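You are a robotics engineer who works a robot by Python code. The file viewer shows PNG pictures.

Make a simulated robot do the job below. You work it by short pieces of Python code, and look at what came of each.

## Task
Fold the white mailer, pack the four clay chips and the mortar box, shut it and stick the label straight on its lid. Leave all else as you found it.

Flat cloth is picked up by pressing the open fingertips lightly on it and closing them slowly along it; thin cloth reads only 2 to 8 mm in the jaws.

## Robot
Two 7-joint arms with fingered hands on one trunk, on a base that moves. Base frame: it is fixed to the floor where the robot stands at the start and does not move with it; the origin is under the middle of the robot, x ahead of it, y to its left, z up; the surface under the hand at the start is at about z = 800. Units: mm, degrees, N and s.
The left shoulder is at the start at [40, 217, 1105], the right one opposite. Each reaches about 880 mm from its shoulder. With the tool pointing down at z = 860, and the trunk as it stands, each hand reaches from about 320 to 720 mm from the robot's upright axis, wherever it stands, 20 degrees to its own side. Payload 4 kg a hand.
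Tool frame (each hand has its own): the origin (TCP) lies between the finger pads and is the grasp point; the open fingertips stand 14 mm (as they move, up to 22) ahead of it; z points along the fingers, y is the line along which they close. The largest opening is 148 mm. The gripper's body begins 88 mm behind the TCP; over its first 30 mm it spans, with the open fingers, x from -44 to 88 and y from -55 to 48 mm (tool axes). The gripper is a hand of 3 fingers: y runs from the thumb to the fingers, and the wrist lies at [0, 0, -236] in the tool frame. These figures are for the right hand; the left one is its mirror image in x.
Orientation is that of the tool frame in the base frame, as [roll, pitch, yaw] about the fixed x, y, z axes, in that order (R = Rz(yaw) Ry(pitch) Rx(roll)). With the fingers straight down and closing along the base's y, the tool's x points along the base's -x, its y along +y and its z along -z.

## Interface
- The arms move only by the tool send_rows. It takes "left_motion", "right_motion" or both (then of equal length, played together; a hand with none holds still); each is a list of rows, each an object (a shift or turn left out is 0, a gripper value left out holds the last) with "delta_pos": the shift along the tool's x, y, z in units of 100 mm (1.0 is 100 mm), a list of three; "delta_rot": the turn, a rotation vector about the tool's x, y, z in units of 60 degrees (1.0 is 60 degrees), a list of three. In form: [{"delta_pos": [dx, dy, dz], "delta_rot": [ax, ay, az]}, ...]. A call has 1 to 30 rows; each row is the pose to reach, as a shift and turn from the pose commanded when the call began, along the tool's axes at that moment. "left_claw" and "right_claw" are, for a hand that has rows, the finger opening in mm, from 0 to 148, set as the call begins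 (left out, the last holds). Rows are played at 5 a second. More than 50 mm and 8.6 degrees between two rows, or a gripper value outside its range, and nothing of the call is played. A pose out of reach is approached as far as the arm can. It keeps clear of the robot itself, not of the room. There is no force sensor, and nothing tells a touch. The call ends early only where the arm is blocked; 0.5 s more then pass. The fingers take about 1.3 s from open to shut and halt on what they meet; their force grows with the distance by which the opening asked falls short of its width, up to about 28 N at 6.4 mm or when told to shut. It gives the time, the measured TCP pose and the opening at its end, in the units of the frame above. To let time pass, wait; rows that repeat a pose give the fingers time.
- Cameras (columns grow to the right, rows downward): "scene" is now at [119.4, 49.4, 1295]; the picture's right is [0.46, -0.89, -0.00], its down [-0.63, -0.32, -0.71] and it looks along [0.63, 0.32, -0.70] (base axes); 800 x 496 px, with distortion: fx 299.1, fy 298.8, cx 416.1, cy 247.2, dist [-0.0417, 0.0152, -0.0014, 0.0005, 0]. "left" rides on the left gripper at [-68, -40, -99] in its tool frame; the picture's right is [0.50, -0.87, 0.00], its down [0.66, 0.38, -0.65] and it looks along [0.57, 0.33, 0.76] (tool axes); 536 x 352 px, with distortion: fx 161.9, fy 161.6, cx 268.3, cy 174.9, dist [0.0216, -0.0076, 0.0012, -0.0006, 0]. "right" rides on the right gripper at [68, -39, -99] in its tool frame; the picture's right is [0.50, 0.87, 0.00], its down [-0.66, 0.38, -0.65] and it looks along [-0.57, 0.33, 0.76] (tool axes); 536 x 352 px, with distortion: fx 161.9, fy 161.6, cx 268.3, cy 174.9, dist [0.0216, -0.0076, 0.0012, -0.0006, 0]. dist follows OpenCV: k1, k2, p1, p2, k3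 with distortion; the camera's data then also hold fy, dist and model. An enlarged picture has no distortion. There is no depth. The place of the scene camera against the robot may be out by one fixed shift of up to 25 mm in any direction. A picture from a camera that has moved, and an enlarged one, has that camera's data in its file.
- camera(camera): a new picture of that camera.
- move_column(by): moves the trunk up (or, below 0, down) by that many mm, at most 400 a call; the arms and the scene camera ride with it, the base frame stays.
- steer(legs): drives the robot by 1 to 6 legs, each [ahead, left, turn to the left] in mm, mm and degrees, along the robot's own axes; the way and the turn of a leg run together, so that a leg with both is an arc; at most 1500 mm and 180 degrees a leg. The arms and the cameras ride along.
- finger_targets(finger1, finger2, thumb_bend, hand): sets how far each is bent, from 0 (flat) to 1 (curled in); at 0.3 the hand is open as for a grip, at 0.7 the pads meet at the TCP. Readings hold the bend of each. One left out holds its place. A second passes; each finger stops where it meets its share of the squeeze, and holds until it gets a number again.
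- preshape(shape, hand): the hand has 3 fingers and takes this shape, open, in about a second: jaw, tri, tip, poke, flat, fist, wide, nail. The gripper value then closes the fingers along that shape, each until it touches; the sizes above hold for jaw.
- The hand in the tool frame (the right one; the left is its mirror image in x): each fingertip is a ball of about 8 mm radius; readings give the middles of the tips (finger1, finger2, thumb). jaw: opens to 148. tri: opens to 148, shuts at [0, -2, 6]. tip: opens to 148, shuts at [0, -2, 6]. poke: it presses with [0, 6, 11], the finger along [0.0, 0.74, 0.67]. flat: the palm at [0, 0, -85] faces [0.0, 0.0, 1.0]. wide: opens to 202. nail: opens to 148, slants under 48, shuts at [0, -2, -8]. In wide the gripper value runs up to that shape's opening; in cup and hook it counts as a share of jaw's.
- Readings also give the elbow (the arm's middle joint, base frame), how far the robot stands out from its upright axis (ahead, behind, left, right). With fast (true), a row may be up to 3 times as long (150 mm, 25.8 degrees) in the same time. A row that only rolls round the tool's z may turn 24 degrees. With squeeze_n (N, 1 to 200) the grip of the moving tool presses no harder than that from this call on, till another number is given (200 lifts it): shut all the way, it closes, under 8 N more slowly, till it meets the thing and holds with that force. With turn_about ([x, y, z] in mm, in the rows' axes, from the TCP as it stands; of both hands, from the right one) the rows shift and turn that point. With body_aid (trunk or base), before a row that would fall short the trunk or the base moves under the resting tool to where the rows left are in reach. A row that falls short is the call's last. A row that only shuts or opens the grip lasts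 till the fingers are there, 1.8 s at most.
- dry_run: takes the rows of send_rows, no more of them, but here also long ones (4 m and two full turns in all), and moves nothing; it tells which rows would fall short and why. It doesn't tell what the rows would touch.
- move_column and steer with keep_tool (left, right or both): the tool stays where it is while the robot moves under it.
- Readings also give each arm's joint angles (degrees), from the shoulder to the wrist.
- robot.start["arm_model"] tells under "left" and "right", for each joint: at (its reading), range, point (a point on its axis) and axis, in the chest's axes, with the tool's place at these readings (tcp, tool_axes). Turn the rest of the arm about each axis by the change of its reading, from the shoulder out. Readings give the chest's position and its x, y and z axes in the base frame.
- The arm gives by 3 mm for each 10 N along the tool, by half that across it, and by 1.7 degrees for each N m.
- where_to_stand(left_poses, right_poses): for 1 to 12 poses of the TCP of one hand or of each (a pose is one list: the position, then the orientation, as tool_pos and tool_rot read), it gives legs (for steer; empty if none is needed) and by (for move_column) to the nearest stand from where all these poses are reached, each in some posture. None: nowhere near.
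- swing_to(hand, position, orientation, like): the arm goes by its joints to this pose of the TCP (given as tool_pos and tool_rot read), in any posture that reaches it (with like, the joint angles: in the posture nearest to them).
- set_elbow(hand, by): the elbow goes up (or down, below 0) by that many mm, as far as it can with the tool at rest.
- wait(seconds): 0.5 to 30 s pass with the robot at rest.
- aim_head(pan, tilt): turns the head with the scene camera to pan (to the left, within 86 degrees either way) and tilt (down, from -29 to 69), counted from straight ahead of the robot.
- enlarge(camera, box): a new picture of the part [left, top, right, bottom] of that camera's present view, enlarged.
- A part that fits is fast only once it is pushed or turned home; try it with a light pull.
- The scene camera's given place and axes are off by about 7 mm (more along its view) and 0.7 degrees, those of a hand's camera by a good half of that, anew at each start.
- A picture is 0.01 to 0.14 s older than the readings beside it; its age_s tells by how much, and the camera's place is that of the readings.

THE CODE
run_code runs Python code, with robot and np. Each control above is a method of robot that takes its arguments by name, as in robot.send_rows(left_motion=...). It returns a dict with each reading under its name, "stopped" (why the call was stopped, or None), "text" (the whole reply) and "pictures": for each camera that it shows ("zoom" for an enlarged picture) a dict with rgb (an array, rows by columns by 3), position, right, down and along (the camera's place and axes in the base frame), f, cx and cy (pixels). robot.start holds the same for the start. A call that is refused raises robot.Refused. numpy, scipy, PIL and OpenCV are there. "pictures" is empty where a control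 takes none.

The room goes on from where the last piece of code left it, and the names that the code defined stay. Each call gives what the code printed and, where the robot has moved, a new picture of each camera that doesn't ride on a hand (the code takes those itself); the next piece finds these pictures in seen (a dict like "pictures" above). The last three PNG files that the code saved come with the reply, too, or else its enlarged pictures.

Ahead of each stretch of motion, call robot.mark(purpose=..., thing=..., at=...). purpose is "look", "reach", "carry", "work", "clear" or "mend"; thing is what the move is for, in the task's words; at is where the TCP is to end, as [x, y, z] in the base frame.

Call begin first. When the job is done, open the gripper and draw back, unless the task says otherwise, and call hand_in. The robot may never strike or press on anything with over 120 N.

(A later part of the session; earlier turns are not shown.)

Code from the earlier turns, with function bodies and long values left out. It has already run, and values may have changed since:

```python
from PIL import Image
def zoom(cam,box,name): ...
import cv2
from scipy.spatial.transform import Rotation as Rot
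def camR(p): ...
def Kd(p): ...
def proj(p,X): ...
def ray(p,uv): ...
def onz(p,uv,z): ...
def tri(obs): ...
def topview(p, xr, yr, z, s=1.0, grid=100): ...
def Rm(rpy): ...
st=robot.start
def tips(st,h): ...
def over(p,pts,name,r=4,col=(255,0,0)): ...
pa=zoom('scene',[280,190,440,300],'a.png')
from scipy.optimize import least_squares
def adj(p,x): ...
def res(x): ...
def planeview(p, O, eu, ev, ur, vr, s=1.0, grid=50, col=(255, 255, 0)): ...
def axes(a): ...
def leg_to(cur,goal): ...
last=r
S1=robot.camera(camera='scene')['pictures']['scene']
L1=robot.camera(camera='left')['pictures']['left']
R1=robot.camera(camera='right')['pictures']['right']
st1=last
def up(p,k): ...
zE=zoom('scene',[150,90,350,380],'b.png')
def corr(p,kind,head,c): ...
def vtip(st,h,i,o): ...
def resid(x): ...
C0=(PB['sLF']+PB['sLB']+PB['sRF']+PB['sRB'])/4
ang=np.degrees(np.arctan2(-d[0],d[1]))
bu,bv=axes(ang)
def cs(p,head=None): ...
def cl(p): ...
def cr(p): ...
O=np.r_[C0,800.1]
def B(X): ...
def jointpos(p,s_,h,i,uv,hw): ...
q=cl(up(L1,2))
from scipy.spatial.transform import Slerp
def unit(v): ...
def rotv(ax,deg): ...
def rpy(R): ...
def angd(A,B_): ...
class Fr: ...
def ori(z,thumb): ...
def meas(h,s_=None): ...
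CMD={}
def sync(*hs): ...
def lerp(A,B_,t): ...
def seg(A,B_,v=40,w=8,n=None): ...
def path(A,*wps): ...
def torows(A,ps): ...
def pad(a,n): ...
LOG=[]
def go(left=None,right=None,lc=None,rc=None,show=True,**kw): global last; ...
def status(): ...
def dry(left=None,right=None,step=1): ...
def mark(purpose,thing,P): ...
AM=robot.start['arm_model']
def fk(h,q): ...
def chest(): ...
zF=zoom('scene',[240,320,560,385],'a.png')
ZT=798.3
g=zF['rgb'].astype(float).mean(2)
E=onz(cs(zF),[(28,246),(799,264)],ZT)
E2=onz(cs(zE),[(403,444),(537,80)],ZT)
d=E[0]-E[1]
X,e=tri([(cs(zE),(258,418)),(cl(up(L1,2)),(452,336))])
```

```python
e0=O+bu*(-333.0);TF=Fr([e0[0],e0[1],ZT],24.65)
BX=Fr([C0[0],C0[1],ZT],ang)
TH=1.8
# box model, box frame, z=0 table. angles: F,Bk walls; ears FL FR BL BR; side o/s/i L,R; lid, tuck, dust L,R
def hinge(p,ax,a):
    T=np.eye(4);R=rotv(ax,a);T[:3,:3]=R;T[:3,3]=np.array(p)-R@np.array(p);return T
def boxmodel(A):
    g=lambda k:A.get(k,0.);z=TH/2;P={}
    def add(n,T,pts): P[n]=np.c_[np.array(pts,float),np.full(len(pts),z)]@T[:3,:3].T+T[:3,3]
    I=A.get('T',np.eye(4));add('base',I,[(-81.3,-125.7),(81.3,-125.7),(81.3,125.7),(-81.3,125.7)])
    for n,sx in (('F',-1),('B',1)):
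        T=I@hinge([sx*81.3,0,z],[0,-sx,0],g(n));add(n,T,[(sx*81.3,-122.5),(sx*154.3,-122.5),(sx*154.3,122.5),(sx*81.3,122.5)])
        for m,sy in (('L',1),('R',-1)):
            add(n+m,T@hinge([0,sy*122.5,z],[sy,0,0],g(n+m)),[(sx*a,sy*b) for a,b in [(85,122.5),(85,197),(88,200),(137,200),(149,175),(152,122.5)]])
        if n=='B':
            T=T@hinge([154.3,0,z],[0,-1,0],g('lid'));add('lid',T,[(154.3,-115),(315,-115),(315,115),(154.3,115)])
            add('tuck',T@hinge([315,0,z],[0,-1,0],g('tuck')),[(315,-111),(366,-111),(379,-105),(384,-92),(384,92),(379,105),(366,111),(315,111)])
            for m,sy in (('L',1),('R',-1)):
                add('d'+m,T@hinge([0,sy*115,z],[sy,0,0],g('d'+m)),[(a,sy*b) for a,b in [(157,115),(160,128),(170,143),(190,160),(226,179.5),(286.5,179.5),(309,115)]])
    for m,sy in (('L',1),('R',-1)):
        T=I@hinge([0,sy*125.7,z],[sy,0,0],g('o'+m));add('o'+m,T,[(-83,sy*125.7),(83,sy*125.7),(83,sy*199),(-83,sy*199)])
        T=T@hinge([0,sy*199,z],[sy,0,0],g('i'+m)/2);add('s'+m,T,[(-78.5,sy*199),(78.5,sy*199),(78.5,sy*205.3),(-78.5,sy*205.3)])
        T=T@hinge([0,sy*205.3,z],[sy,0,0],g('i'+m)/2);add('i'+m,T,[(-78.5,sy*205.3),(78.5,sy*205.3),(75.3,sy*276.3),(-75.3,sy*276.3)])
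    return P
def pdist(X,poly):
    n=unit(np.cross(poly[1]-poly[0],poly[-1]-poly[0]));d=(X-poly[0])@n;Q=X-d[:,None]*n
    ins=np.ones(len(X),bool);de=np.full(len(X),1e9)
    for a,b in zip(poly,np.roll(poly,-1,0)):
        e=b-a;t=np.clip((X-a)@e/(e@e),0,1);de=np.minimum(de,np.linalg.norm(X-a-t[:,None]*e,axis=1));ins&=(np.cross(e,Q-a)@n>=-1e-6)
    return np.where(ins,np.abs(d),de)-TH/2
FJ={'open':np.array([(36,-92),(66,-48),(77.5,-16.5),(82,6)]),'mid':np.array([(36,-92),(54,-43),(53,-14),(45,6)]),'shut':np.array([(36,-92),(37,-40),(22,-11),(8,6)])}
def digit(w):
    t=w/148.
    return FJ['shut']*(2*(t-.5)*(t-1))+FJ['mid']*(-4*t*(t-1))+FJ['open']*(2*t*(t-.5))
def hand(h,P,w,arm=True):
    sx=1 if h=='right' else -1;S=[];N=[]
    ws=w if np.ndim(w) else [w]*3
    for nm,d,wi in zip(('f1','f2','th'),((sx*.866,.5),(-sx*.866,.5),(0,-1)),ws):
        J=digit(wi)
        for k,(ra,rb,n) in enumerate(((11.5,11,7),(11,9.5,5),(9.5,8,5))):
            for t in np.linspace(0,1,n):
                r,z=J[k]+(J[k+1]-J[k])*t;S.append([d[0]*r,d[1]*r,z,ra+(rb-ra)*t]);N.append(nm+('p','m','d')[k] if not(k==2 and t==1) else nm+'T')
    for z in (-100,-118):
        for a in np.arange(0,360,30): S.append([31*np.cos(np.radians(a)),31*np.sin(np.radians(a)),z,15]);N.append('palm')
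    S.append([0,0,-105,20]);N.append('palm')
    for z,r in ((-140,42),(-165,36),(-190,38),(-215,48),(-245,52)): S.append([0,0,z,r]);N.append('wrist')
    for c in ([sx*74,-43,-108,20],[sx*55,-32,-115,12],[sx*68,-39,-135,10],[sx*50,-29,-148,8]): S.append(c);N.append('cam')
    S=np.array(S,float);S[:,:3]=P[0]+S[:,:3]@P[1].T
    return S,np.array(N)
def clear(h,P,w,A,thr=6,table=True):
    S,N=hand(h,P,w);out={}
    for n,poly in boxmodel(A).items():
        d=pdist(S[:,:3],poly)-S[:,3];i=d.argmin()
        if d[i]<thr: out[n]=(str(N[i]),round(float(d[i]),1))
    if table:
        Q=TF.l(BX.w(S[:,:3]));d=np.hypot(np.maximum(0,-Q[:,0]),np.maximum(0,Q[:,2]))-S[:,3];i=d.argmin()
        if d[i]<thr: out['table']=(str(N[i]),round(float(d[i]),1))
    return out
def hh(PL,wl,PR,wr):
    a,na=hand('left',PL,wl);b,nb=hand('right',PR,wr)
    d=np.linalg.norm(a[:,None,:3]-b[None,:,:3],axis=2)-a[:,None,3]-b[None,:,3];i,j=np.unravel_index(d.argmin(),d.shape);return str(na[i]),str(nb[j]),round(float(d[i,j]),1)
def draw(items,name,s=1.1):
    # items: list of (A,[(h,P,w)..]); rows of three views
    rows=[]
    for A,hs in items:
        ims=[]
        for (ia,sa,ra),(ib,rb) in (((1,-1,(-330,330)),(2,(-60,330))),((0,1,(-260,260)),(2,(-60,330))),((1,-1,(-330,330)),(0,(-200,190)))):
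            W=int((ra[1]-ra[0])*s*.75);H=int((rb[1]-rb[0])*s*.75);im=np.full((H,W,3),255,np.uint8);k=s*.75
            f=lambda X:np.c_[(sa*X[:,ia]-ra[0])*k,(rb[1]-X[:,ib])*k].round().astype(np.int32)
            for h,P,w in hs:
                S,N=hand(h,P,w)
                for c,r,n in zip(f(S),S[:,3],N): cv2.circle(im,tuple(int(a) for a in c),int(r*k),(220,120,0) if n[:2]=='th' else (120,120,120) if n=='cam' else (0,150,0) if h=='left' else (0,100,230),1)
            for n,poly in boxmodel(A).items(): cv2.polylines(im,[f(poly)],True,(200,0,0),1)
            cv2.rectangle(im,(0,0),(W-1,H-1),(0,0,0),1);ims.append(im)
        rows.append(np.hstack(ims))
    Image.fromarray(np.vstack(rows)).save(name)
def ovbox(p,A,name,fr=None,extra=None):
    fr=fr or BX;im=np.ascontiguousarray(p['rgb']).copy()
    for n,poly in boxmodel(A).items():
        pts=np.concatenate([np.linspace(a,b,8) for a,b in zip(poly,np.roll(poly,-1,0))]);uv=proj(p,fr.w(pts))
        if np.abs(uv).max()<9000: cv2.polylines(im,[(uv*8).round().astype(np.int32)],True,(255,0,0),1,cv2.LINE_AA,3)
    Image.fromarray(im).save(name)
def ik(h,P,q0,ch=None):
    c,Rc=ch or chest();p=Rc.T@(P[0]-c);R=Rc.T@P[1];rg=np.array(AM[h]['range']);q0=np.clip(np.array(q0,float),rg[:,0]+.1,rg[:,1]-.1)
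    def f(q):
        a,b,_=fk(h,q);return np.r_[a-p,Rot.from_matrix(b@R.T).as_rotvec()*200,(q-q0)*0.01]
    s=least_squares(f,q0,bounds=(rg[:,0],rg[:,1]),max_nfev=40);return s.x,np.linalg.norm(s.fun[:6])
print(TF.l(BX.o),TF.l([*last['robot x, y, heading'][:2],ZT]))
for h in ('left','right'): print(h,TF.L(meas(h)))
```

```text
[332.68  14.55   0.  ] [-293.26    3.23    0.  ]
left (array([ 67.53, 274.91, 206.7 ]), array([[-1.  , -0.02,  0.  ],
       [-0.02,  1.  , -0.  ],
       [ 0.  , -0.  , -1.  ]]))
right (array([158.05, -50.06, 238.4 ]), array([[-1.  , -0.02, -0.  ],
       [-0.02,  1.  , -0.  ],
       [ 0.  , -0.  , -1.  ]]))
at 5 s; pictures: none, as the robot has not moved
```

```python
BX0=BX
BX=Fr(TF.w([38,5,0]),24.65)
def dirv(psi,e,side=1):
    psi,e=np.radians([psi,e]);return np.array([np.cos(psi)*np.cos(e),-side*np.sin(psi)*np.cos(e),-np.sin(e)])
def at(point,R,local): return (np.array(point,float)-R@np.array(local,float),R)
def backpose(a,rho=140,Y=150,w=60):
    t=min(1,a/70.); Ra=rotv([0,-1,0],a)
    d=dirv(58+10*t,25-5*t); R=ori(d,Ra@[0,0,1])
    pt=np.array([81.3,Y,0.9])+Ra@[rho,0,-9]
    return at(pt,R,[0,(8+w/2)/2,6])
def chest_at(D,dz=0,dy=0):
    c,Rc=chest(); return (c+TF.R@[293.3-D,dy,dz],Rc)
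def ikpath(h,ps,ch,q=None,pr=True):
    q=np.array(last[h+'_joint angles']) if q is None else q;out=[]
    for P in ps:
        q,e=ik(h,P,q,ch);out.append((q,e,BX.l(ch[0]+ch[1]@fk(h,q)[2][3])))
    if pr:
        for i in sorted({0,len(ps)//4,len(ps)//2,3*len(ps)//4,len(ps)-1,int(np.argmax([o[1] for o in out]))}): print('   ',i,out[i][0].round(),round(out[i][1],1),'elbow',out[i][2].round())
    return q
for D,dz in ((400,0),(450,0),(450,-80)):
    ch=chest_at(D,dz);print(D,dz)
    A=(meas('left')[0]+TF.R@[293.3-D,0,dz],meas('left')[1])
    q=ikpath('left',seg(A,BX.W(backpose(8)),60,15),ch,pr=False)
    ikpath('left',[BX.W(backpose(a)) for a in range(8,130,10)],ch,q)
for a in (10,30,60,90,120): print(a,clear('left',backpose(a),60,{'B':a}))
```

```text
400 0
    0 [ 48.  35. -42.  74. -95.  57. -78.] 0.0 elbow [-158.  408.  114.]
    3 [  49.   40.  -42.   85.  -93.   60. -106.] 0.0 elbow [-168.  437.  134.]
    6 [  46.   47.  -38.   98.  -89.   61. -136.] 0.0 elbow [-201.  472.  142.]
    9 [  37.   56.  -34.  115.  -89.   54. -158.] 0.0 elbow [-255.  507.  145.]
    12 [  34.   69.  -47.  129.  -90.   32. -172.] 12.9 elbow [-304.  547.  193.]
450 0
    0 [ 55.  27. -41.  55. -93.  63. -90.] 0.0 elbow [-167.  365.  132.]
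    3 [  55.   33.  -41.   69.  -93.   66. -117.] 0.0 elbow [-181.  401.  145.]
    6 [  51.   41.  -39.   85.  -90.   67. -144.] 0.0 elbow [-215.  441.  144.]
    9 [  42.   49.  -35.  103.  -91.   61. -164.] 0.0 elbow [-268.  481.  137.]
    12 [  44.   64.  -54.  121.  -90.   34. -172.] 19.3 elbow [-319.  533.  190.]
450 -80
    0 [ 60.  30. -42.  63. -98.  66. -79.] 0.0 elbow [-160.  384.   83.]
    3 [  62.   35.  -42.   73.  -95.   70. -108.] 0.0 elbow [-169.  412.  103.]
    6 [  60.   42.  -39.   88.  -92.   71. -136.] 0.0 elbow [-198.  448.  104.]
    9 [  52.   51.  -35.  106.  -91.   66. -156.] 0.0 elbow [-246.  487.   96.]
    12 [  44.   62.  -37.  122.  -90.   51. -172.] 8.6 elbow [-306.  527.  107.]
10 {'BL': ('f2p', 3.1), 'dL': ('f2m', -6.5), 'table': ('f2T', 3.2)}
30 {'dL': ('f1m', -8.1)}
60 {'dL': ('f1m', -10.5)}
90 {'dL': ('f1m', -11.2)}
120 {'dL': ('f1p', -5.3)}
at 5 s; pictures: none, as the robot has not moved
```

```python
BXT=BX; BX=BX0
Rd=ori([0,0,-1],[0,-1,0])
P=BX.W((np.array([-39.,0,24]),Rd))
mid=BX.W((np.array([-50.,-8,70]),Rd))
ps=path(CMD['right'],(mid,45,8),(P,20,8))
mark('reach','white mailer blank',P)
go(right=ps,rc=60)
print(last['right_fingertips'],last['right_bend'],BX.l(tips(last,'right')))
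Rp=robot.camera(camera='right')['pictures']['right']
ovbox(up(cr(Rp),2),{},'a.png')
p=zoom('scene',[330,150,510,290],'b.png');over(cs(p),tips(last,'right'),'b.png')
```

```text
left box [-253.6  271.7  206.7] err [-0.1  0.   0. ] rot err 0.0 open 147.8 q [ 102.   58.  -76.  127. -119.  133.  -67.] elb [-361.  516.  361.]
right box [-40.    0.4  25.4] err [-1.   0.4  1.4] rot err 0.2 open 60.9 q [  88.    4.  -94.   62. -122.  102.  114.] elb [-223. -214.  291.]
[[33.1, 19.5, 5.8], [-32.7, 18.9, 5.6], [-0.3, -37.0, 4.9]] [0.54, 0.54, 0.54] [[-73.12  19.91  19.72]
 [ -7.31  19.36  19.69]
 [-39.67 -36.56  20.5 ]]
at 8 s; pictures: scene, a.png, b.png
```

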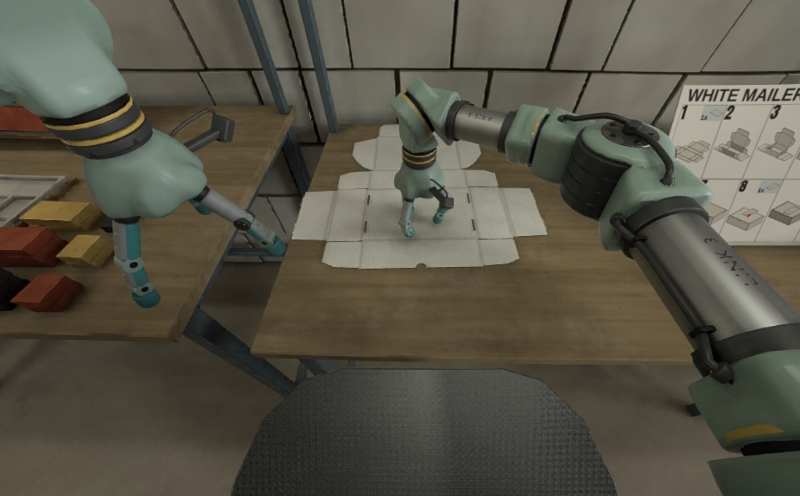

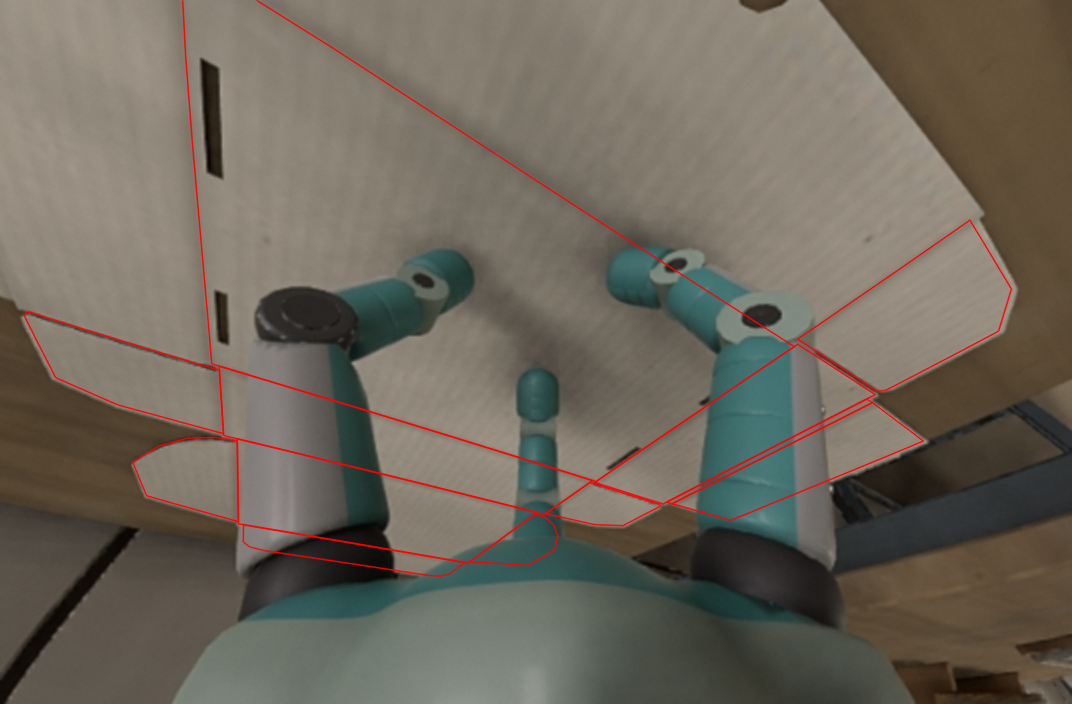

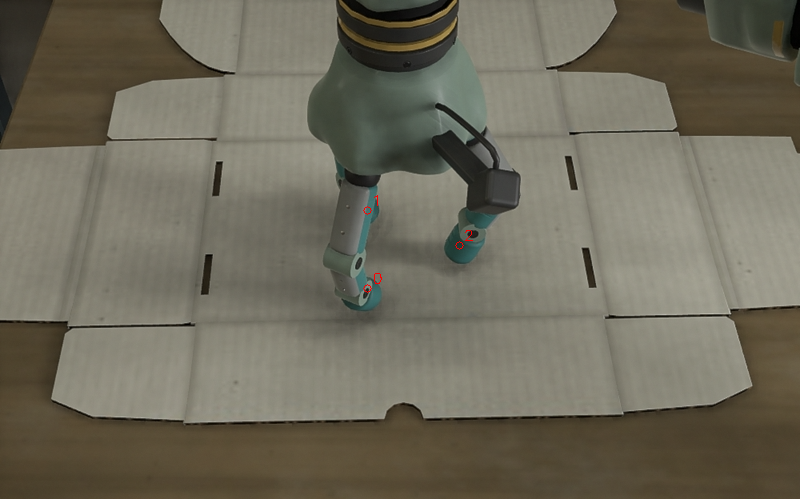

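```python
q=cr(up(Rp,2))
for i,uv,hw in [(0,(762,315),10),(0,(677,264),9),(2,(303,308),10),(2,(423,280),9)]:
    print(i,uv,jointpos(q,last,'right',i,uv,hw))
P=BX.W((np.array([-39.,0,12]),Rd))
mark('work','white mailer blank',P)
go(right=seg(CMD['right'],P,4))
print(last['right_fingertips'],last['right_bend'],BX.l(tips(last,'right')),last['chest position'])
```

```text
0 (762, 315) [ 60.8 -43. ]
0 (677, 264) [ 53.2 -10.2]
2 (303, 308) [ 61.9 -42.9]
2 (423, 280) [ 44.1 -13.3]
left box [-253.4  271.9  206.3] err [ 0.1  0.2 -0.4] rot err 0.0 open 147.8 q [ 102.   58.  -76.  126. -119.  133.  -67.] elb [-361.  516.  361.]
right box [-38.8   1.2  18.3] err [0.2 1.2 6.3] rot err 0.2 open 61.0 q [  87.    4.  -94.   61. -122.  102.  114.] elb [-223. -210.  283.]
[[33.2, 18.1, 4.8], [-33.4, 18.4, 4.5], [-0.3, -37.0, 4.9]] [0.54, 0.54, 0.54] [[-72.02  19.28  13.56]
 [ -5.42  19.63  13.86]
 [-38.48 -35.8   13.27]] [-168.1, 373.8, 1103.6]
at 9 s; pictures: scene
```

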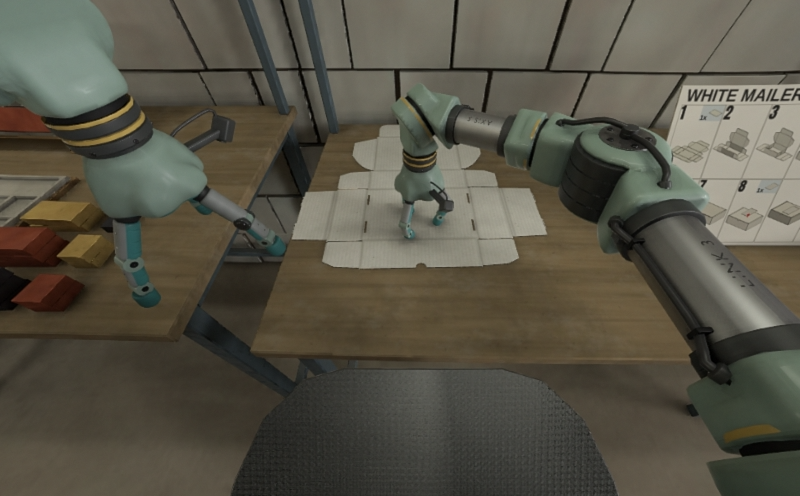

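```python
FJ['mid']=np.array([(36,-92),(63,-44),(54,-13),(45,6)]); FJ['shut']=np.array([(36,-92),(53,-42),(29,-11),(8,6)])
print(digit(60))
Pl=(np.array([-39.,0,13.6]),Rd)
BX1=Fr(TF.w([215,8,0]),24.65)
P=BX1.W(Pl)
mark('carry','white mailer blank',P)
ps=[lerp(CMD['right'],P,t) for t in (0.06,0.2,0.4,0.6,0.8,0.94,1)]
BX=BX1
go(right=ps)
print(BX.l(tips(last,'right')))
p=zoom('scene',[250,120,590,340],'b.png');ovbox(cs(p),{},'b.png')
```

```text
[[ 36.   -92.  ]
 [ 61.64 -43.47]
 [ 49.39 -12.51]
 [ 38.     6.  ]]
left box [-146.8  267.2  206.1] err [ 0.7  0.3 -0.6] rot err 0.0 open 147.8 q [ 102.   58.  -76.  126. -119.  133.  -67.] elb [-265.  507.  361.]
right box [-37.9   1.5  19.2] err [1.1 1.5 5.6] rot err 0.4 open 60.2 q [  85.   13.  -93.   96. -129.  105.  141.] elb [ -99. -272.  278.]
[[-71.95  20.38  13.46]
 [ -7.55  20.74  15.01]
 [-38.   -36.19  13.5 ]]
at 11 s; pictures: scene, b.png
```

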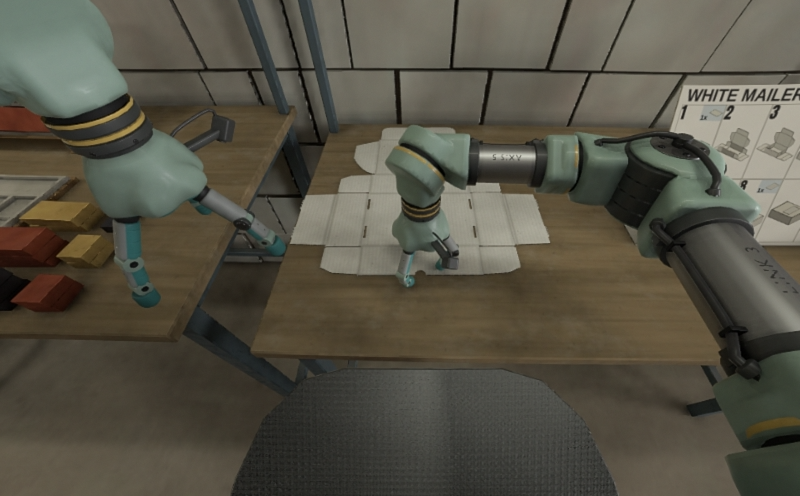

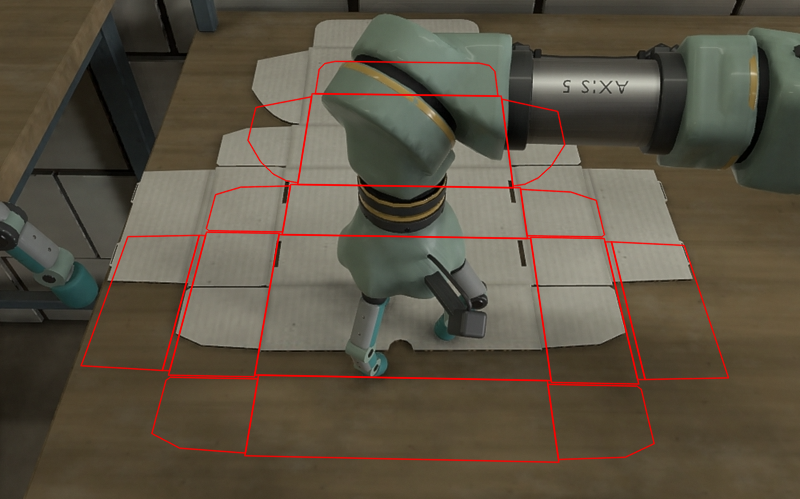

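```python
p=zoom('scene',[380,245,470,300],'a.png');over(cs(p),tips(last,'right'),'a.png')
p=up(zoom('right',[180,90,360,215],'b.png'),2);over(cr(p),tips(last,'right'),'b.png')
pz=zoom('scene',[285,170,565,290],'c.png')
```

```text
at 11 s; pictures: a.png, b.png, c.png
```

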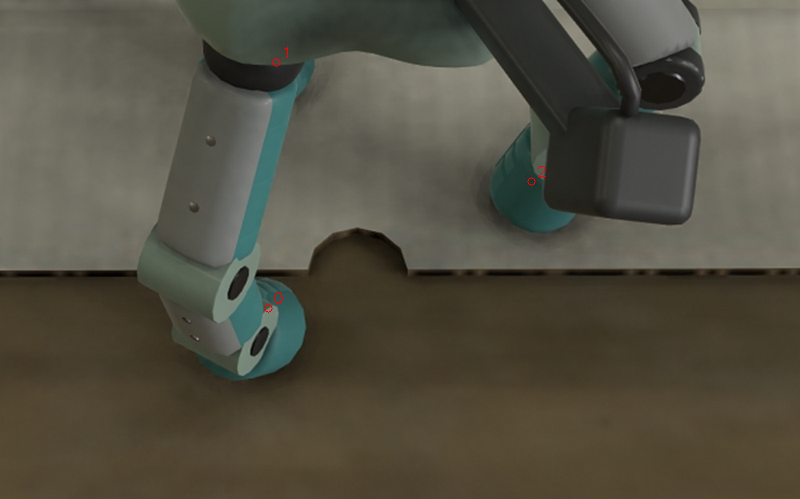

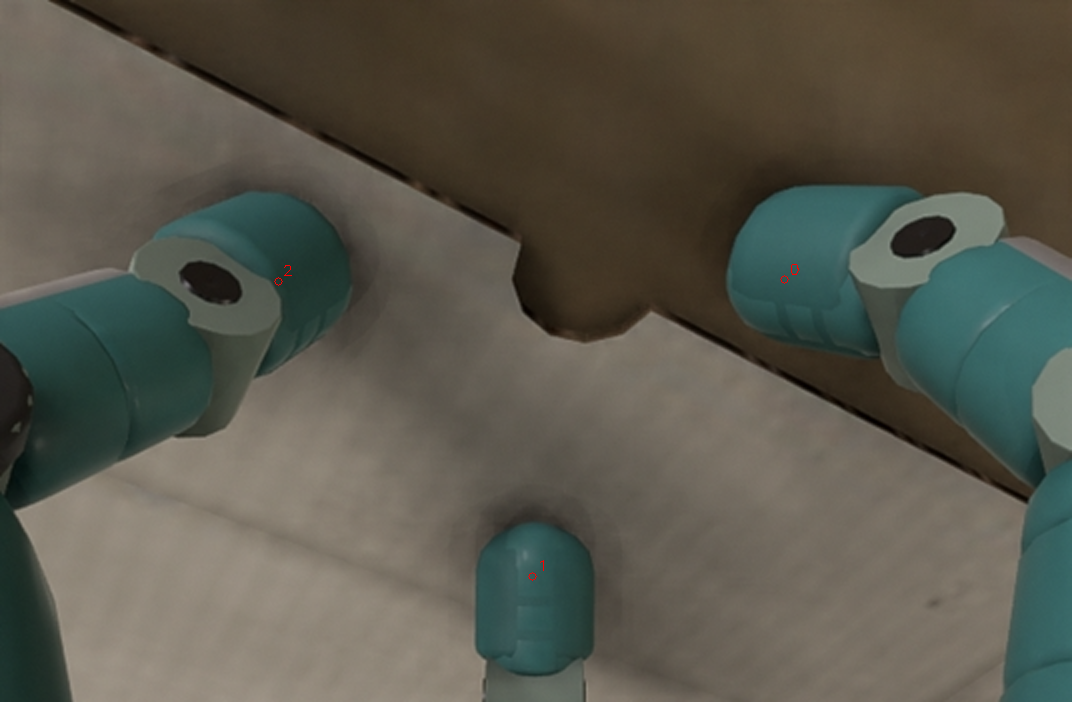

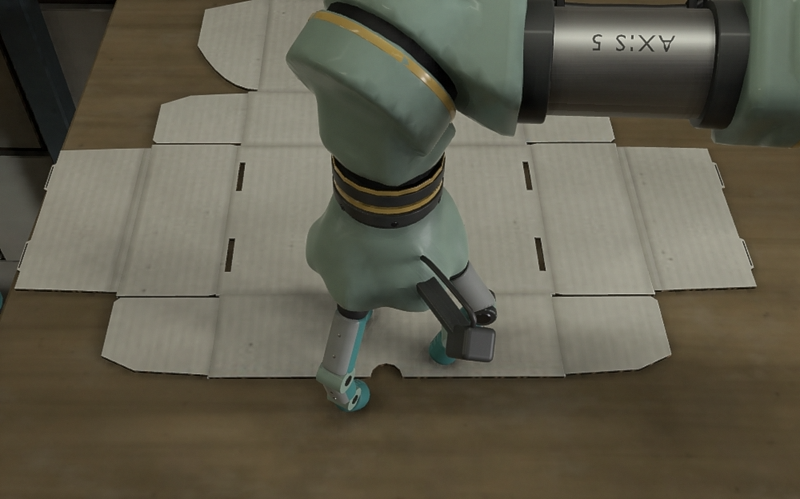

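```python
def fitbox(obs,z=1.8):
    # obs: list of (picture, uv, (X,Y[,Z]))
    Wp=np.array([onz(p,uv,ZT+(m[2] if len(m)>2 else z))[0][:2] for p,uv,m in obs]);M=np.array([m[:2] for p,uv,m in obs],float)
    a=Wp-Wp.mean(0);b=M-M.mean(0);th=np.arctan2((b[:,0]*a[:,1]-b[:,1]*a[:,0]).sum(),(a*b).sum())
    R=Rm([0,0,np.degrees(th)])[:2,:2];o=Wp.mean(0)-R@M.mean(0)
    print('fit res',np.linalg.norm(M@R.T+o-Wp,axis=1).round(1));f=Fr([*o,ZT],np.degrees(th));print('in table frame',TF.l(f.o).round(1),round(f.yaw-TF.yaw,2));return f
SL={'LF':(-43.3,119.6),'LB':(43.3,119.6),'RF':(-43.3,-119.6),'RB':(43.3,-119.6)}
q=cs(pz)
BX=fitbox([(q,(230,255),SL['LF']),(q,(241,177),SL['LB']),(q,(539,254),SL['RF']),(q,(527,176),SL['RB'])])
Rf=ori([0,0,-1],[1,0,0])
A=BX.L(CMD['right'])
ps=[]
for t in np.linspace(0,1,13)[1:]:
    p,R=lerp(A,(np.array([-30.,0,26]),Rf),t); p[2]+=26*np.sin(np.pi*t)**0.6 if t<1 else 0; ps.append(BX.W((p,R)))
dry(right=ps)
mark('mend','white mailer blank',ps[-1])
go(right=ps,rc=148)
print(last['right_fingertips'],BX.l(tips(last,'right')))
```

```text
fit res [0.5 0.9 1.  0.4]
in table frame [315.3  13.3   0. ] 1.45
every row is in reach
right fingertips at the last pose, as now bent (base frame): [[346.0, 584.0, 820.0], [318.0, 642.0, 821.0], [383.0, 640.0, 820.0]]
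left box [-240.5  268.2  206.1] err [ 0.6  0.4 -0.6] rot err 0.0 open 147.8 q [ 102.   58.  -76.  127. -119.  133.  -67.] elb [-353.  511.  361.]
right box [-30.1  -0.1  28.3] err [-0.1 -0.1  2.3] rot err 0.1 open 147.9 q [  93.    5. -104.   65. -110.   94.   31.] elb [-202. -219.  314.]
[[70.9, 41.0, 6.4], [-72.2, 40.8, 5.8], [0.5, -81.4, 5.8]] [[-71.08 -71.05  22.02]
 [-70.88  72.05  22.37]
 [ 51.32  -0.65  22.5 ]]
at 14 s; pictures: scene
```

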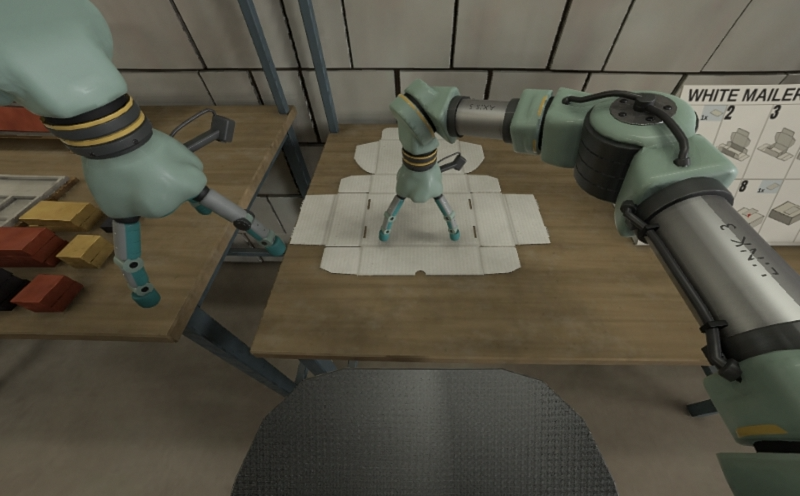

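```python
sync()
P=BX.W((np.array([-30.,0,16]),Rf))
mark('carry','white mailer blank',P)
go(right=seg(CMD['right'],P,4))
print(last['right_fingertips'],BX.l(tips(last,'right')))
```

```text
left box [-240.7  268.2  206.3] err [-0.2 -0.   0.2] rot err 0.0 open 147.8 q [ 102.   58.  -76.  126. -119.  133.  -67.] elb [-353.  511.  361.]
right box [-30.6  -0.5  17. ] err [-0.6 -0.5  1. ] rot err 0.1 open 147.9 q [  92.    5. -104.   65. -111.   93.   31.] elb [-200. -219.  310.]
[[70.9, 41.0, 6.4], [-72.8, 42.5, 6.4], [0.5, -81.4, 5.8]] [[-71.73 -71.38  10.53]
 [-72.98  72.33  10.53]
 [ 50.79  -1.19  11.34]]
at 15 s; pictures: scene
```

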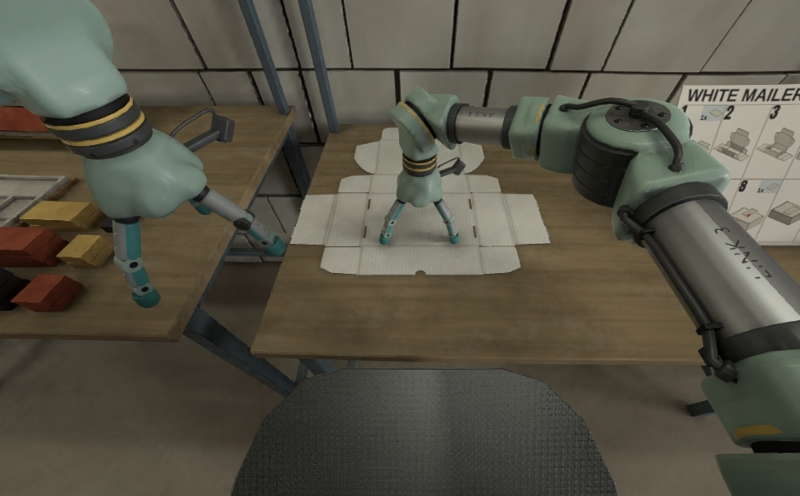

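```python
Pl=(np.array([-30.,0,14]),Rf)
BXa=Fr(BX.w([-40,0,0]),BX.yaw-0.5)
ps=[BX.W(Pl)]+[lerp(BX.W(Pl),BXa.W(Pl),t) for t in (0.1,0.35,0.65,0.9,1)]
mark('carry','white mailer blank',ps[-1])
BX=BXa
go(right=ps)
print(last['right_fingertips'],BX.l(tips(last,'right')))
p=zoom('scene',[250,120,590,340],'b.png');ovbox(cs(p),{},'b.png')
```

```text
left box [-202.8  266.4  206.1] err [0. 0. 0.] rot err 0.0 open 147.8 q [ 102.   58.  -76.  126. -119.  133.  -67.] elb [-317.  508.  361.]
right box [-28.7   0.9  17.3] err [1.3 0.9 3.3] rot err 0.4 open 147.8 q [  92.    8. -103.   78. -113.   92.   41.] elb [-162. -245.  312.]
[[70.9, 41.0, 6.4], [-70.7, 41.4, 5.7], [0.5, -81.4, 5.8]] [[-69.63 -69.96  10.39]
 [-70.03  71.64  11.83]
 [ 52.77   0.44  11.78]]
at 17 s; pictures: scene, b.png
```

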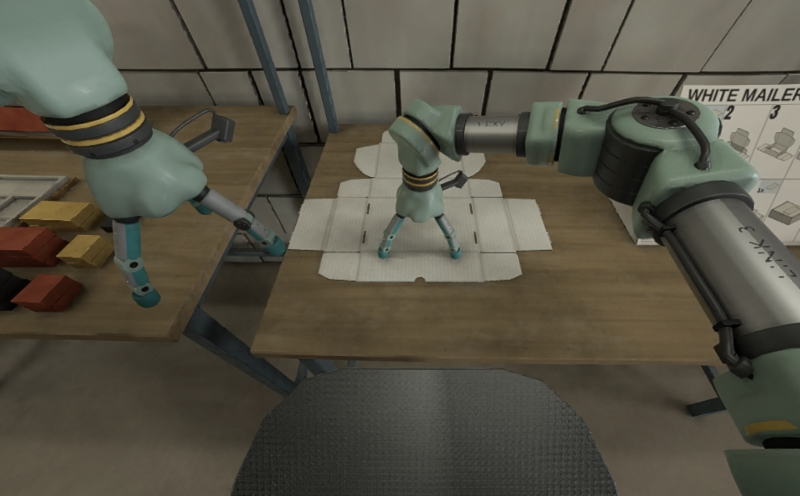

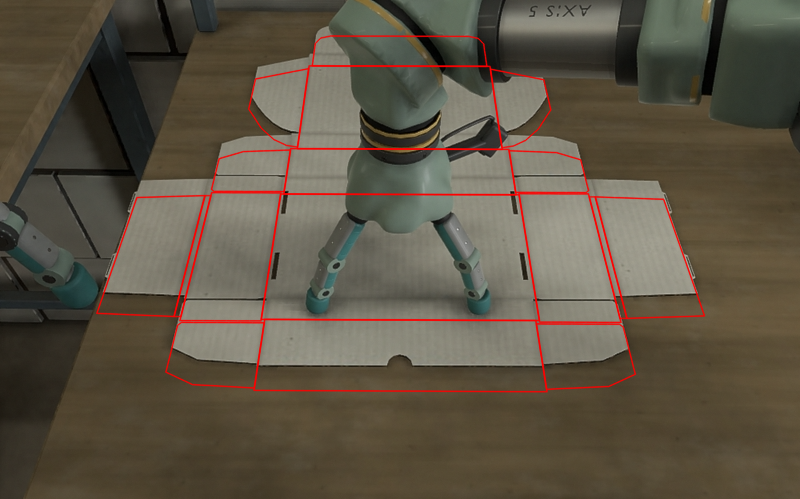

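```python
def slots_fit(guess=None,box=None,name='c.png'):
    # find the four slots near the prediction and fit the box frame
    fr=guess or BX
    S=cs(robot.camera(camera='scene')['pictures']['scene'])
    uv=proj(S,fr.w([[x,y,2] for x in(-130,130) for y in(-170,170)]))
    p=cs(zoom('scene',[int(uv[:,0].min()),int(uv[:,1].min()),int(uv[:,0].max()),int(uv[:,1].max())],name))
    im=planeview(p,fr.w([0,0,1.8]),fr.R[:,0],fr.R[:,1],(-130,130),(-170,170),2,0).mean(2)
    m=(im<0.55*cv2.medianBlur(im.astype(np.uint8),31)).astype(np.uint8)
    n,lab,stt,cen=cv2.connectedComponentsWithStats(m);obs=[]
    c=[(130-cen[i][1]/2,170-cen[i][0]/2) for i in range(1,n) if 56<stt[i][3]<76 and 5<stt[i][2]<20 and stt[i][4]>300]
    print('slots',np.round(c,1).tolist())
    for X in c:
        k=min(SL,key=lambda k:np.hypot(SL[k][0]-X[0],SL[k][1]-X[1]));obs.append((p,proj(p,fr.w([*X,1.8]))[0],SL[k]))
    return fitbox(obs) if len(obs)>1 else None
BX=slots_fit()
mark('carry','white mailer blank',CMD['right'][0]-40*TF.R[:,0])
def drive(legs,**kw):
    global last
    a=last['robot x, y, heading'];r=robot.steer(legs=legs,**kw);last=r;b=r['robot x, y, heading']
    if r['stopped']:print('STOPPED',r['stopped'])
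    Ra=Rm([0,0,b[2]-a[2]]);keep=kw.get('keep_tool')
    for h in CMD:
        if keep not in (h,'both'): CMD[h]=(Ra@(CMD[h][0]-[a[0],a[1],0])+[b[0],b[1],0],Ra@CMD[h][1])
    print('t',r['t'],'robot',TF.l([b[0],b[1],ZT]).round(1),round(b[2]-TF.yaw,2))
drive([[-40,0,0]]);status()
BX=slots_fit(Fr(BX.w([-20,0,0]),BX.yaw))
print(BX.l(tips(last,'right')))
```

```text
slots [[67.9, 119.7], [68.5, -119.0], [-18.2, -119.0], [-18.9, 119.5]]
fit res [0.3 0.2 0.4 0.3]
in table frame [300.2  13.    0. ] 1.09
t 18.6 robot [-329.8    0.4    0. ] 1.15
left box [-266.4  266.3  206.5] err [-1.9  0.4  0.4] rot err 0.2 open 147.8 q [ 102.   58.  -76.  126. -119.  133.  -67.] elb [-380.  506.  361.]
right box [-96.5   0.8  17.4] err [-5.1  1.3  3.4] rot err 0.4 open 147.7 q [  92.    8. -103.   78. -113.   92.   41.] elb [-228. -243.  313.]
slots [[53.1, 119.0], [51.5, -119.5], [-33.4, 119.6], [-34.9, -119.0]]
fit res [0.3 0.4 0.3 0.3]
in table frame [289.2  12.8   0. ] 0.72
[[-127.5   -70.73   11.8 ]
 [-127.13   70.87   12.09]
 [  -2.37    0.36   11.71]]
at 19 s; pictures: scene, c.png
```

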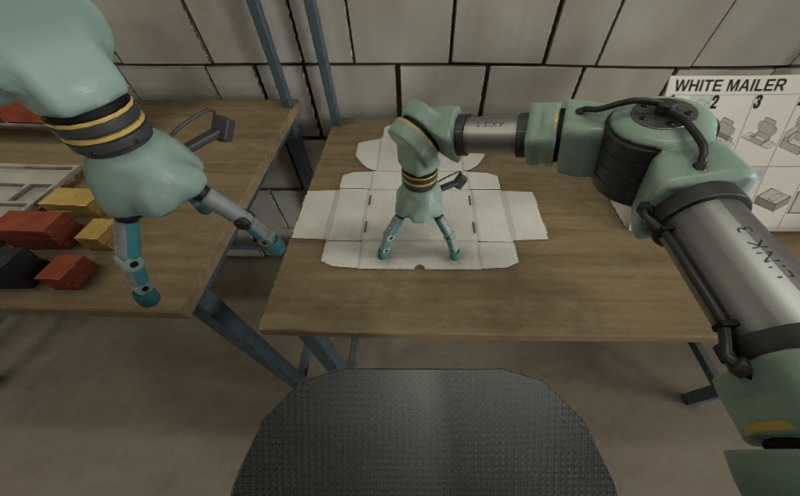

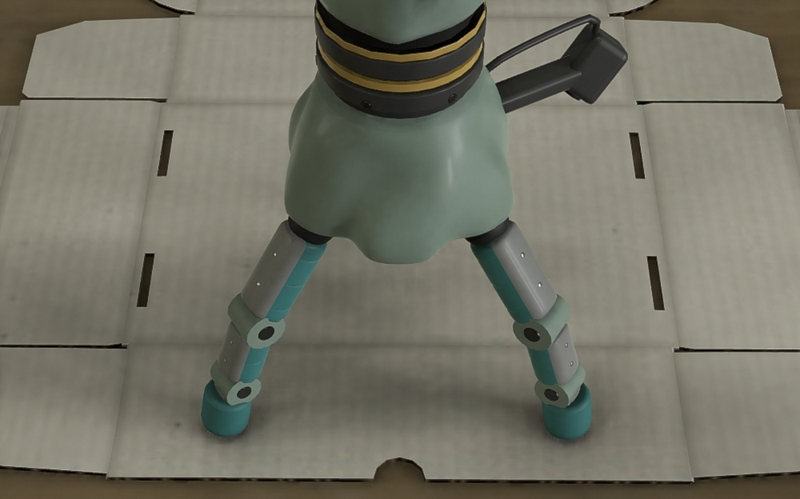

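```python
def shape(s,h):
    global last
    last=robot.preshape(shape=s,hand=h); 
    if last['stopped']:print(last['stopped'])
mark('mend','white mailer blank',BX.w([-28,0,0]))
shape('wide','right');status();sync()
print(last['right_fingertips'],BX.l(tips(last,'right')))
P=BX.W((np.array([-28.,0,7]),Rf))
go(right=seg(CMD['right'],P,22))
print(last['right_fingertips'],BX.l(tips(last,'right')))
```

```text
left box [-257.3  264.5  206.5] err [-2.1  0.4  0.4] rot err 0.2 open 147.8 q [ 102.   58.  -76.  126. -119.  133.  -67.] elb [-373.  504.  361.]
right box [-85.5   0.2  17. ] err [-5.1  1.2  3. ] rot err 0.4 open 201.4 q [  92.    8. -103.   78. -113.   92.   41.] elb [-215. -245.  313.]
[[94.5, 55.3, -12.2], [-95.1, 55.2, -11.2], [0.0, -109.1, -13.9]] [[-140.59  -94.4    29.23]
 [-140.93   95.2    28.56]
 [  23.6     0.47   30.52]]
left box [-257.1  264.5  206.4] err [ 0.2  0.  -0.1] rot err 0.0 open 147.8 q [ 102.   58.  -76.  127. -119.  133.  -67.] elb [-373.  504.  361.]
right box [-27.6   0.2   5.7] err [ 0.4  0.2 -1.3] rot err 0.2 open 200.2 q [  90.    2. -105.   57. -110.   93.   26.] elb [-215. -206.  300.]
[[94.5, 55.3, -12.2], [-94.4, 55.0, -10.9], [-0.5, -108.6, -13.1]] [[-82.64 -94.44  17.83]
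 [-82.77  94.46  16.86]
 [ 81.05   0.93  18.61]]
at 21 s; pictures: scene
```

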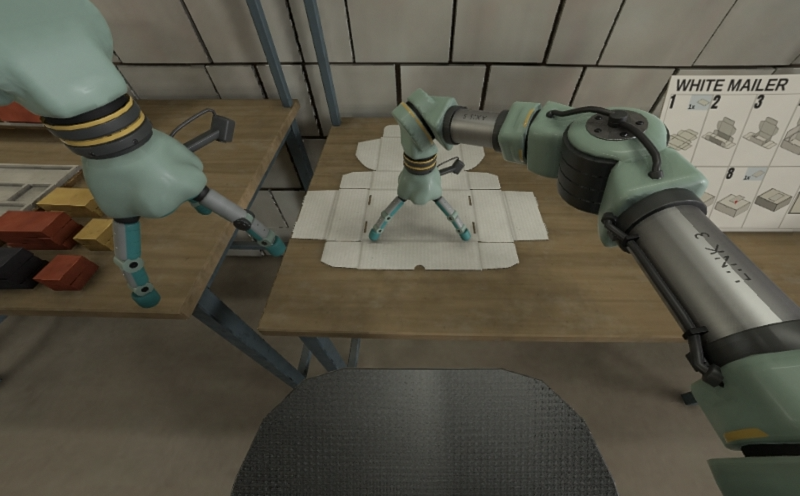

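```python
Pl=(np.array([-28.,0,-5]),Rf)
mark('carry','white mailer blank',BX.w([-68,0,0]))
go(right=seg(CMD['right'],BX.W(Pl),4))
print(last['right_fingertips'],BX.l(tips(last,'right')))
BXa=Fr(BX.w([-40,0,0]),BX.yaw-0.3)
ps=[lerp(BX.W(Pl),BXa.W(Pl),t) for t in (0.1,0.35,0.65,0.9,1)]
go(right=ps)
BX=slots_fit(Fr(BX.w([-25,0,0]),BX.yaw))
status()
print(last['right_fingertips'],BX.l(tips(last,'right')))
```

```text
left box [-257.4  264.7  206.4] err [-0.1  0.2 -0.1] rot err 0.0 open 147.8 q [ 102.   58.  -76.  126. -119.  133.  -67.] elb [-373.  504.  361.]
right box [-26.6  -0.4  -1.4] err [ 1.4 -0.4  3.6] rot err 0.2 open 201.5 q [  89.    2. -105.   56. -110.   92.   26.] elb [-214. -201.  296.]
[[96.6, 56.1, -11.7], [-97.4, 55.8, -12.3], [0.0, -109.1, -14.1]] [[-82.82 -96.87  10.57]
 [-82.29  97.13  10.83]
 [ 82.5   -0.46  12.51]]
left box [-257.2  264.6  206.4] err [ 0.1  0.  -0.1] rot err 0.0 open 147.8 q [ 102.   58.  -76.  126. -119.  133.  -67.] elb [-373.  504.  361.]
right box [-65.4   0.9  -0.8] err [2.6 0.7 4.2] rot err 0.4 open 201.2 q [  90.    6. -105.   71. -112.   91.   37.] elb [-215. -230.  299.]
slots [[51.7, -119.5], [51.1, 119.5], [-34.8, -119.5], [-35.6, 119.1]]
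fit res [0.1 0.1 0.3 0.3]
in table frame [272.3  12.5   0. ] 0.88
left box [-239.5  265.3  206.4] err [ 0.1  0.  -0.1] rot err 0.0 open 147.8 q [ 102.   58.  -76.  126. -119.  133.  -67.] elb [-354.  505.  361.]
right box [-48.5   1.1  -0.8] err [2.6 0.7 4.2] rot err 0.4 open 201.2 q [  90.    6. -105.   71. -112.   91.   37.] elb [-199. -229.  299.]
[[95.2, 53.8, -12.7], [-96.1, 56.9, -12.4], [0.0, -109.1, -14.1]] [[-103.    -93.6    12.59]
 [-104.65   97.71   11.3 ]
 [  60.62    0.37   12.92]]
at 24 s; pictures: scene, c.png
```

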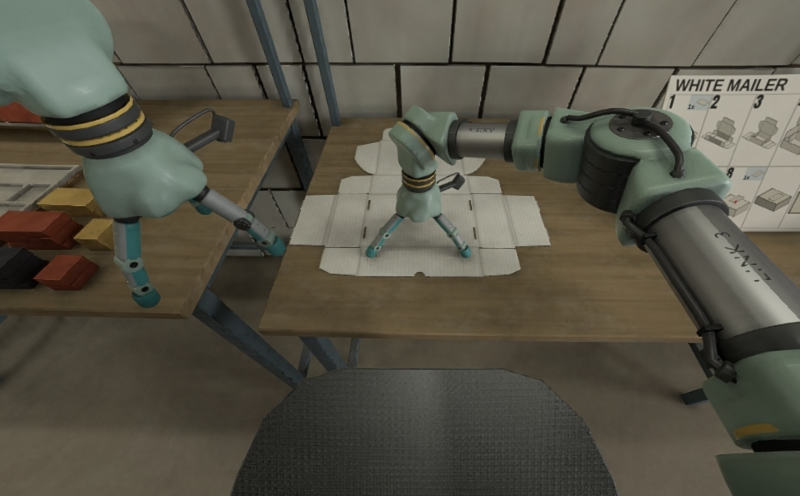

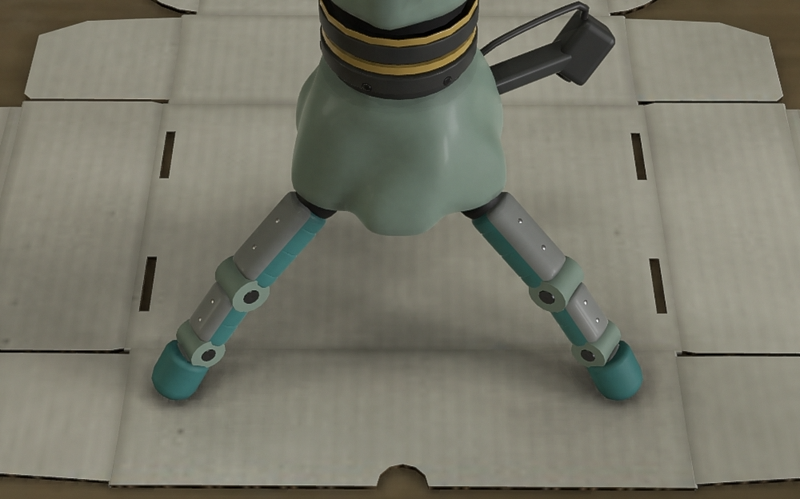

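```python
A=CMD['right'];P=(A[0]-30*TF.R[:,0],A[1])
mark('carry','white mailer blank',P)
go(right=seg(A,P,2))
BX=slots_fit(Fr(BX.w([-20,0,0]),BX.yaw))
print(last['right_fingertips'],BX.l(tips(last,'right')))
```

```text
left box [-239.6  265.2  206.4] err [ 0.  -0.1 -0.1] rot err 0.0 open 147.8 q [ 102.   58.  -76.  126. -119.  133.  -67.] elb [-354.  505.  361.]
right box [-78.5   0.9  -2.2] err [2.6 0.1 2.8] rot err 0.4 open 201.1 q [  90.    9. -104.   80. -114.   91.   44.] elb [-199. -247.  305.]
slots [[52.8, 119.0], [52.3, -120.0], [-33.7, 119.1], [-34.5, -119.5]]
fit res [0.2 0.1 0.3 0.3]
in table frame [261.6  12.    0. ] 0.72
[[95.0, 54.9, -12.4], [-95.2, 54.8, -10.9], [0.1, -109.1, -13.8]] [[-123.04  -93.66   10.42]
 [-122.05   96.54    9.25]
 [  41.42    0.46   10.84]]
at 27 s; pictures: scene, c.png
```

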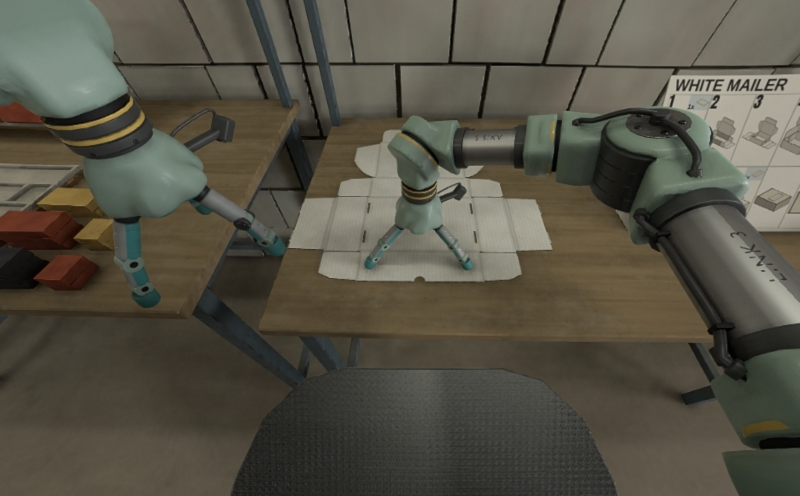

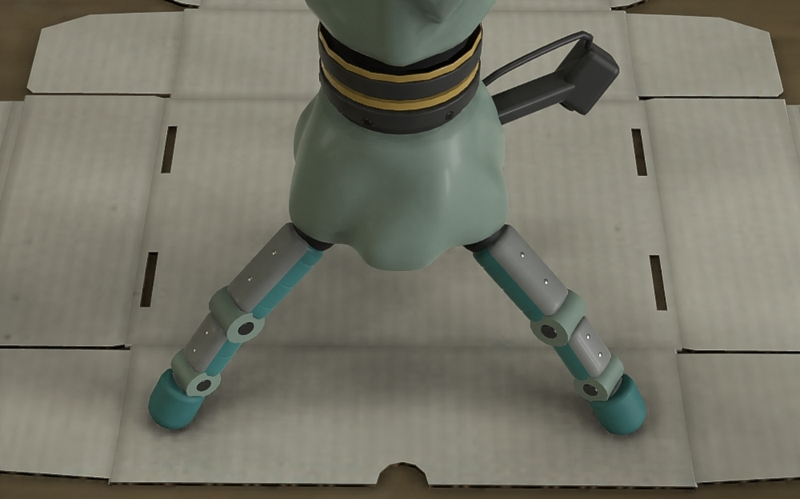

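```python
def spline(A,wps,v=40,w=8,ease=True):
    # smooth path through waypoints (base frame); returns rows with bounded steps
    from scipy.interpolate import PchipInterpolator
    Ps=[A]+list(wps)
    s=np.cumsum([0]+[max(np.linalg.norm(b[0]-a[0])/v,angd(a[1],b[1])/w,1e-3) for a,b in zip(Ps,Ps[1:])])
    f=PchipInterpolator(s,np.array([P[0] for P in Ps]));sl=Slerp(s,Rot.from_matrix([P[1] for P in Ps]))
    ss=np.linspace(0,s[-1],400);pp=f(ss);rr=sl(ss)
    d=np.maximum(np.linalg.norm(np.diff(pp,axis=0),axis=1)/v,np.degrees((rr[:-1].inv()*rr[1:]).magnitude())/w)
    c=np.r_[0,np.cumsum(d)];n=max(1,int(np.ceil(c[-1])))
    t=np.interp(np.linspace(0,c[-1],n+1)[1:],c,ss);t[-1]=s[-1]
    return [(f(x),sl(x).as_matrix()) for x in t]
def stretch(A,ps,n):
    if len(ps)>=n: return ps
    Q=[A]+ps;out=[]
    for t in np.linspace(0,len(ps),n+1)[1:]:
        i=min(int(t),len(ps)-1);out.append(lerp(Q[i],Q[i+1],t-i))
    return out
def both(l,r):
    n=max(len(l),len(r));return stretch(CMD['left'],l,n),stretch(CMD['right'],r,n)
Rh=rotv([0,1,0],4)@Rf
print(Rh[:,2])
def hook(sy,X,Z): return at([X,sy*240,Z],Rh,[0,-38,5.5])
lp=spline(CMD['left'],[BX.W(hook(1,85,70)),BX.W(hook(1,93,24))],45)
r0=(CMD['right'][0]+[0,0,42],CMD['right'][1])
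rp=spline(r0,[BX.W(hook(-1,80,45)),BX.W(hook(-1,93,24))],40)
dry(left=lp);dry(right=[r0]+rp);print(len(lp),len(rp))
```

```text
[-0.07  0.   -1.  ]
every row is in reach
left fingertips at the last pose, as now bent (base frame): [[207.0, 898.0, 828.0], [268.0, 770.0, 828.0], [348.0, 886.0, 820.0]]
every row is in reach
right fingertips at the last pose, as now bent (base frame): [[473.0, 311.0, 844.0], [393.0, 483.0, 844.0], [582.0, 467.0, 835.0]]
13 8
at 27 s; pictures: scene
```

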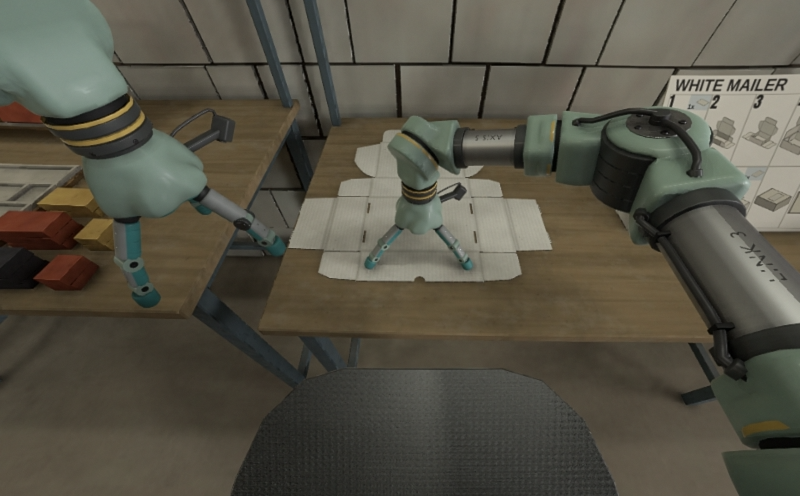

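```python
mark('reach','white mailer blank',rp[-1])
go(left=lp[:2],right=seg(CMD['right'],r0,n=2),lc=60,show=False)
l,r=both(lp[2:],rp)
go(left=l,right=r,rc=60)
for h in CMD: print(last[h+'_shape'],last[h+'_fingertips'],BX.l(tips(last,h)).round(1).tolist())
Lp=robot.camera(camera='left')['pictures']['left'];ovbox(up(cl(Lp),2),{},'a.png')
Rp=robot.camera(camera='right')['pictures']['right'];ovbox(up(cr(Rp),2),{},'b.png')
```

```text
left box [ 53.6 239.5  33.8] err [-1.9 -0.5  1.7] rot err 0.3 open 59.0 q [  83.   21.  -77.   44. -141.  118.  -17.] elb [-204.  315.  267.]
right box [  59.3 -239.8   31.1] err [ 3.8  0.2 -1. ] rot err 0.2 open 58.9 q [  93.   19. -111.   42. -102.   99.   -9.] elb [-196. -313.  311.]
jaw [[-31.7, 18.6, 6.2], [32.0, 19.1, 6.2], [-0.5, -37.2, 5.6]] [[34.5, 271.2, 29.0], [34.2, 207.5, 28.8], [90.3, 240.1, 25.7]]
wide [[33.7, 18.0, 6.1], [-32.8, 18.9, 5.2], [-0.2, -38.1, 5.5]] [[40.8, -273.4, 26.3], [40.2, -206.9, 27.2], [96.9, -239.7, 23.0]]
at 33 s; pictures: scene, a.png, b.png
```

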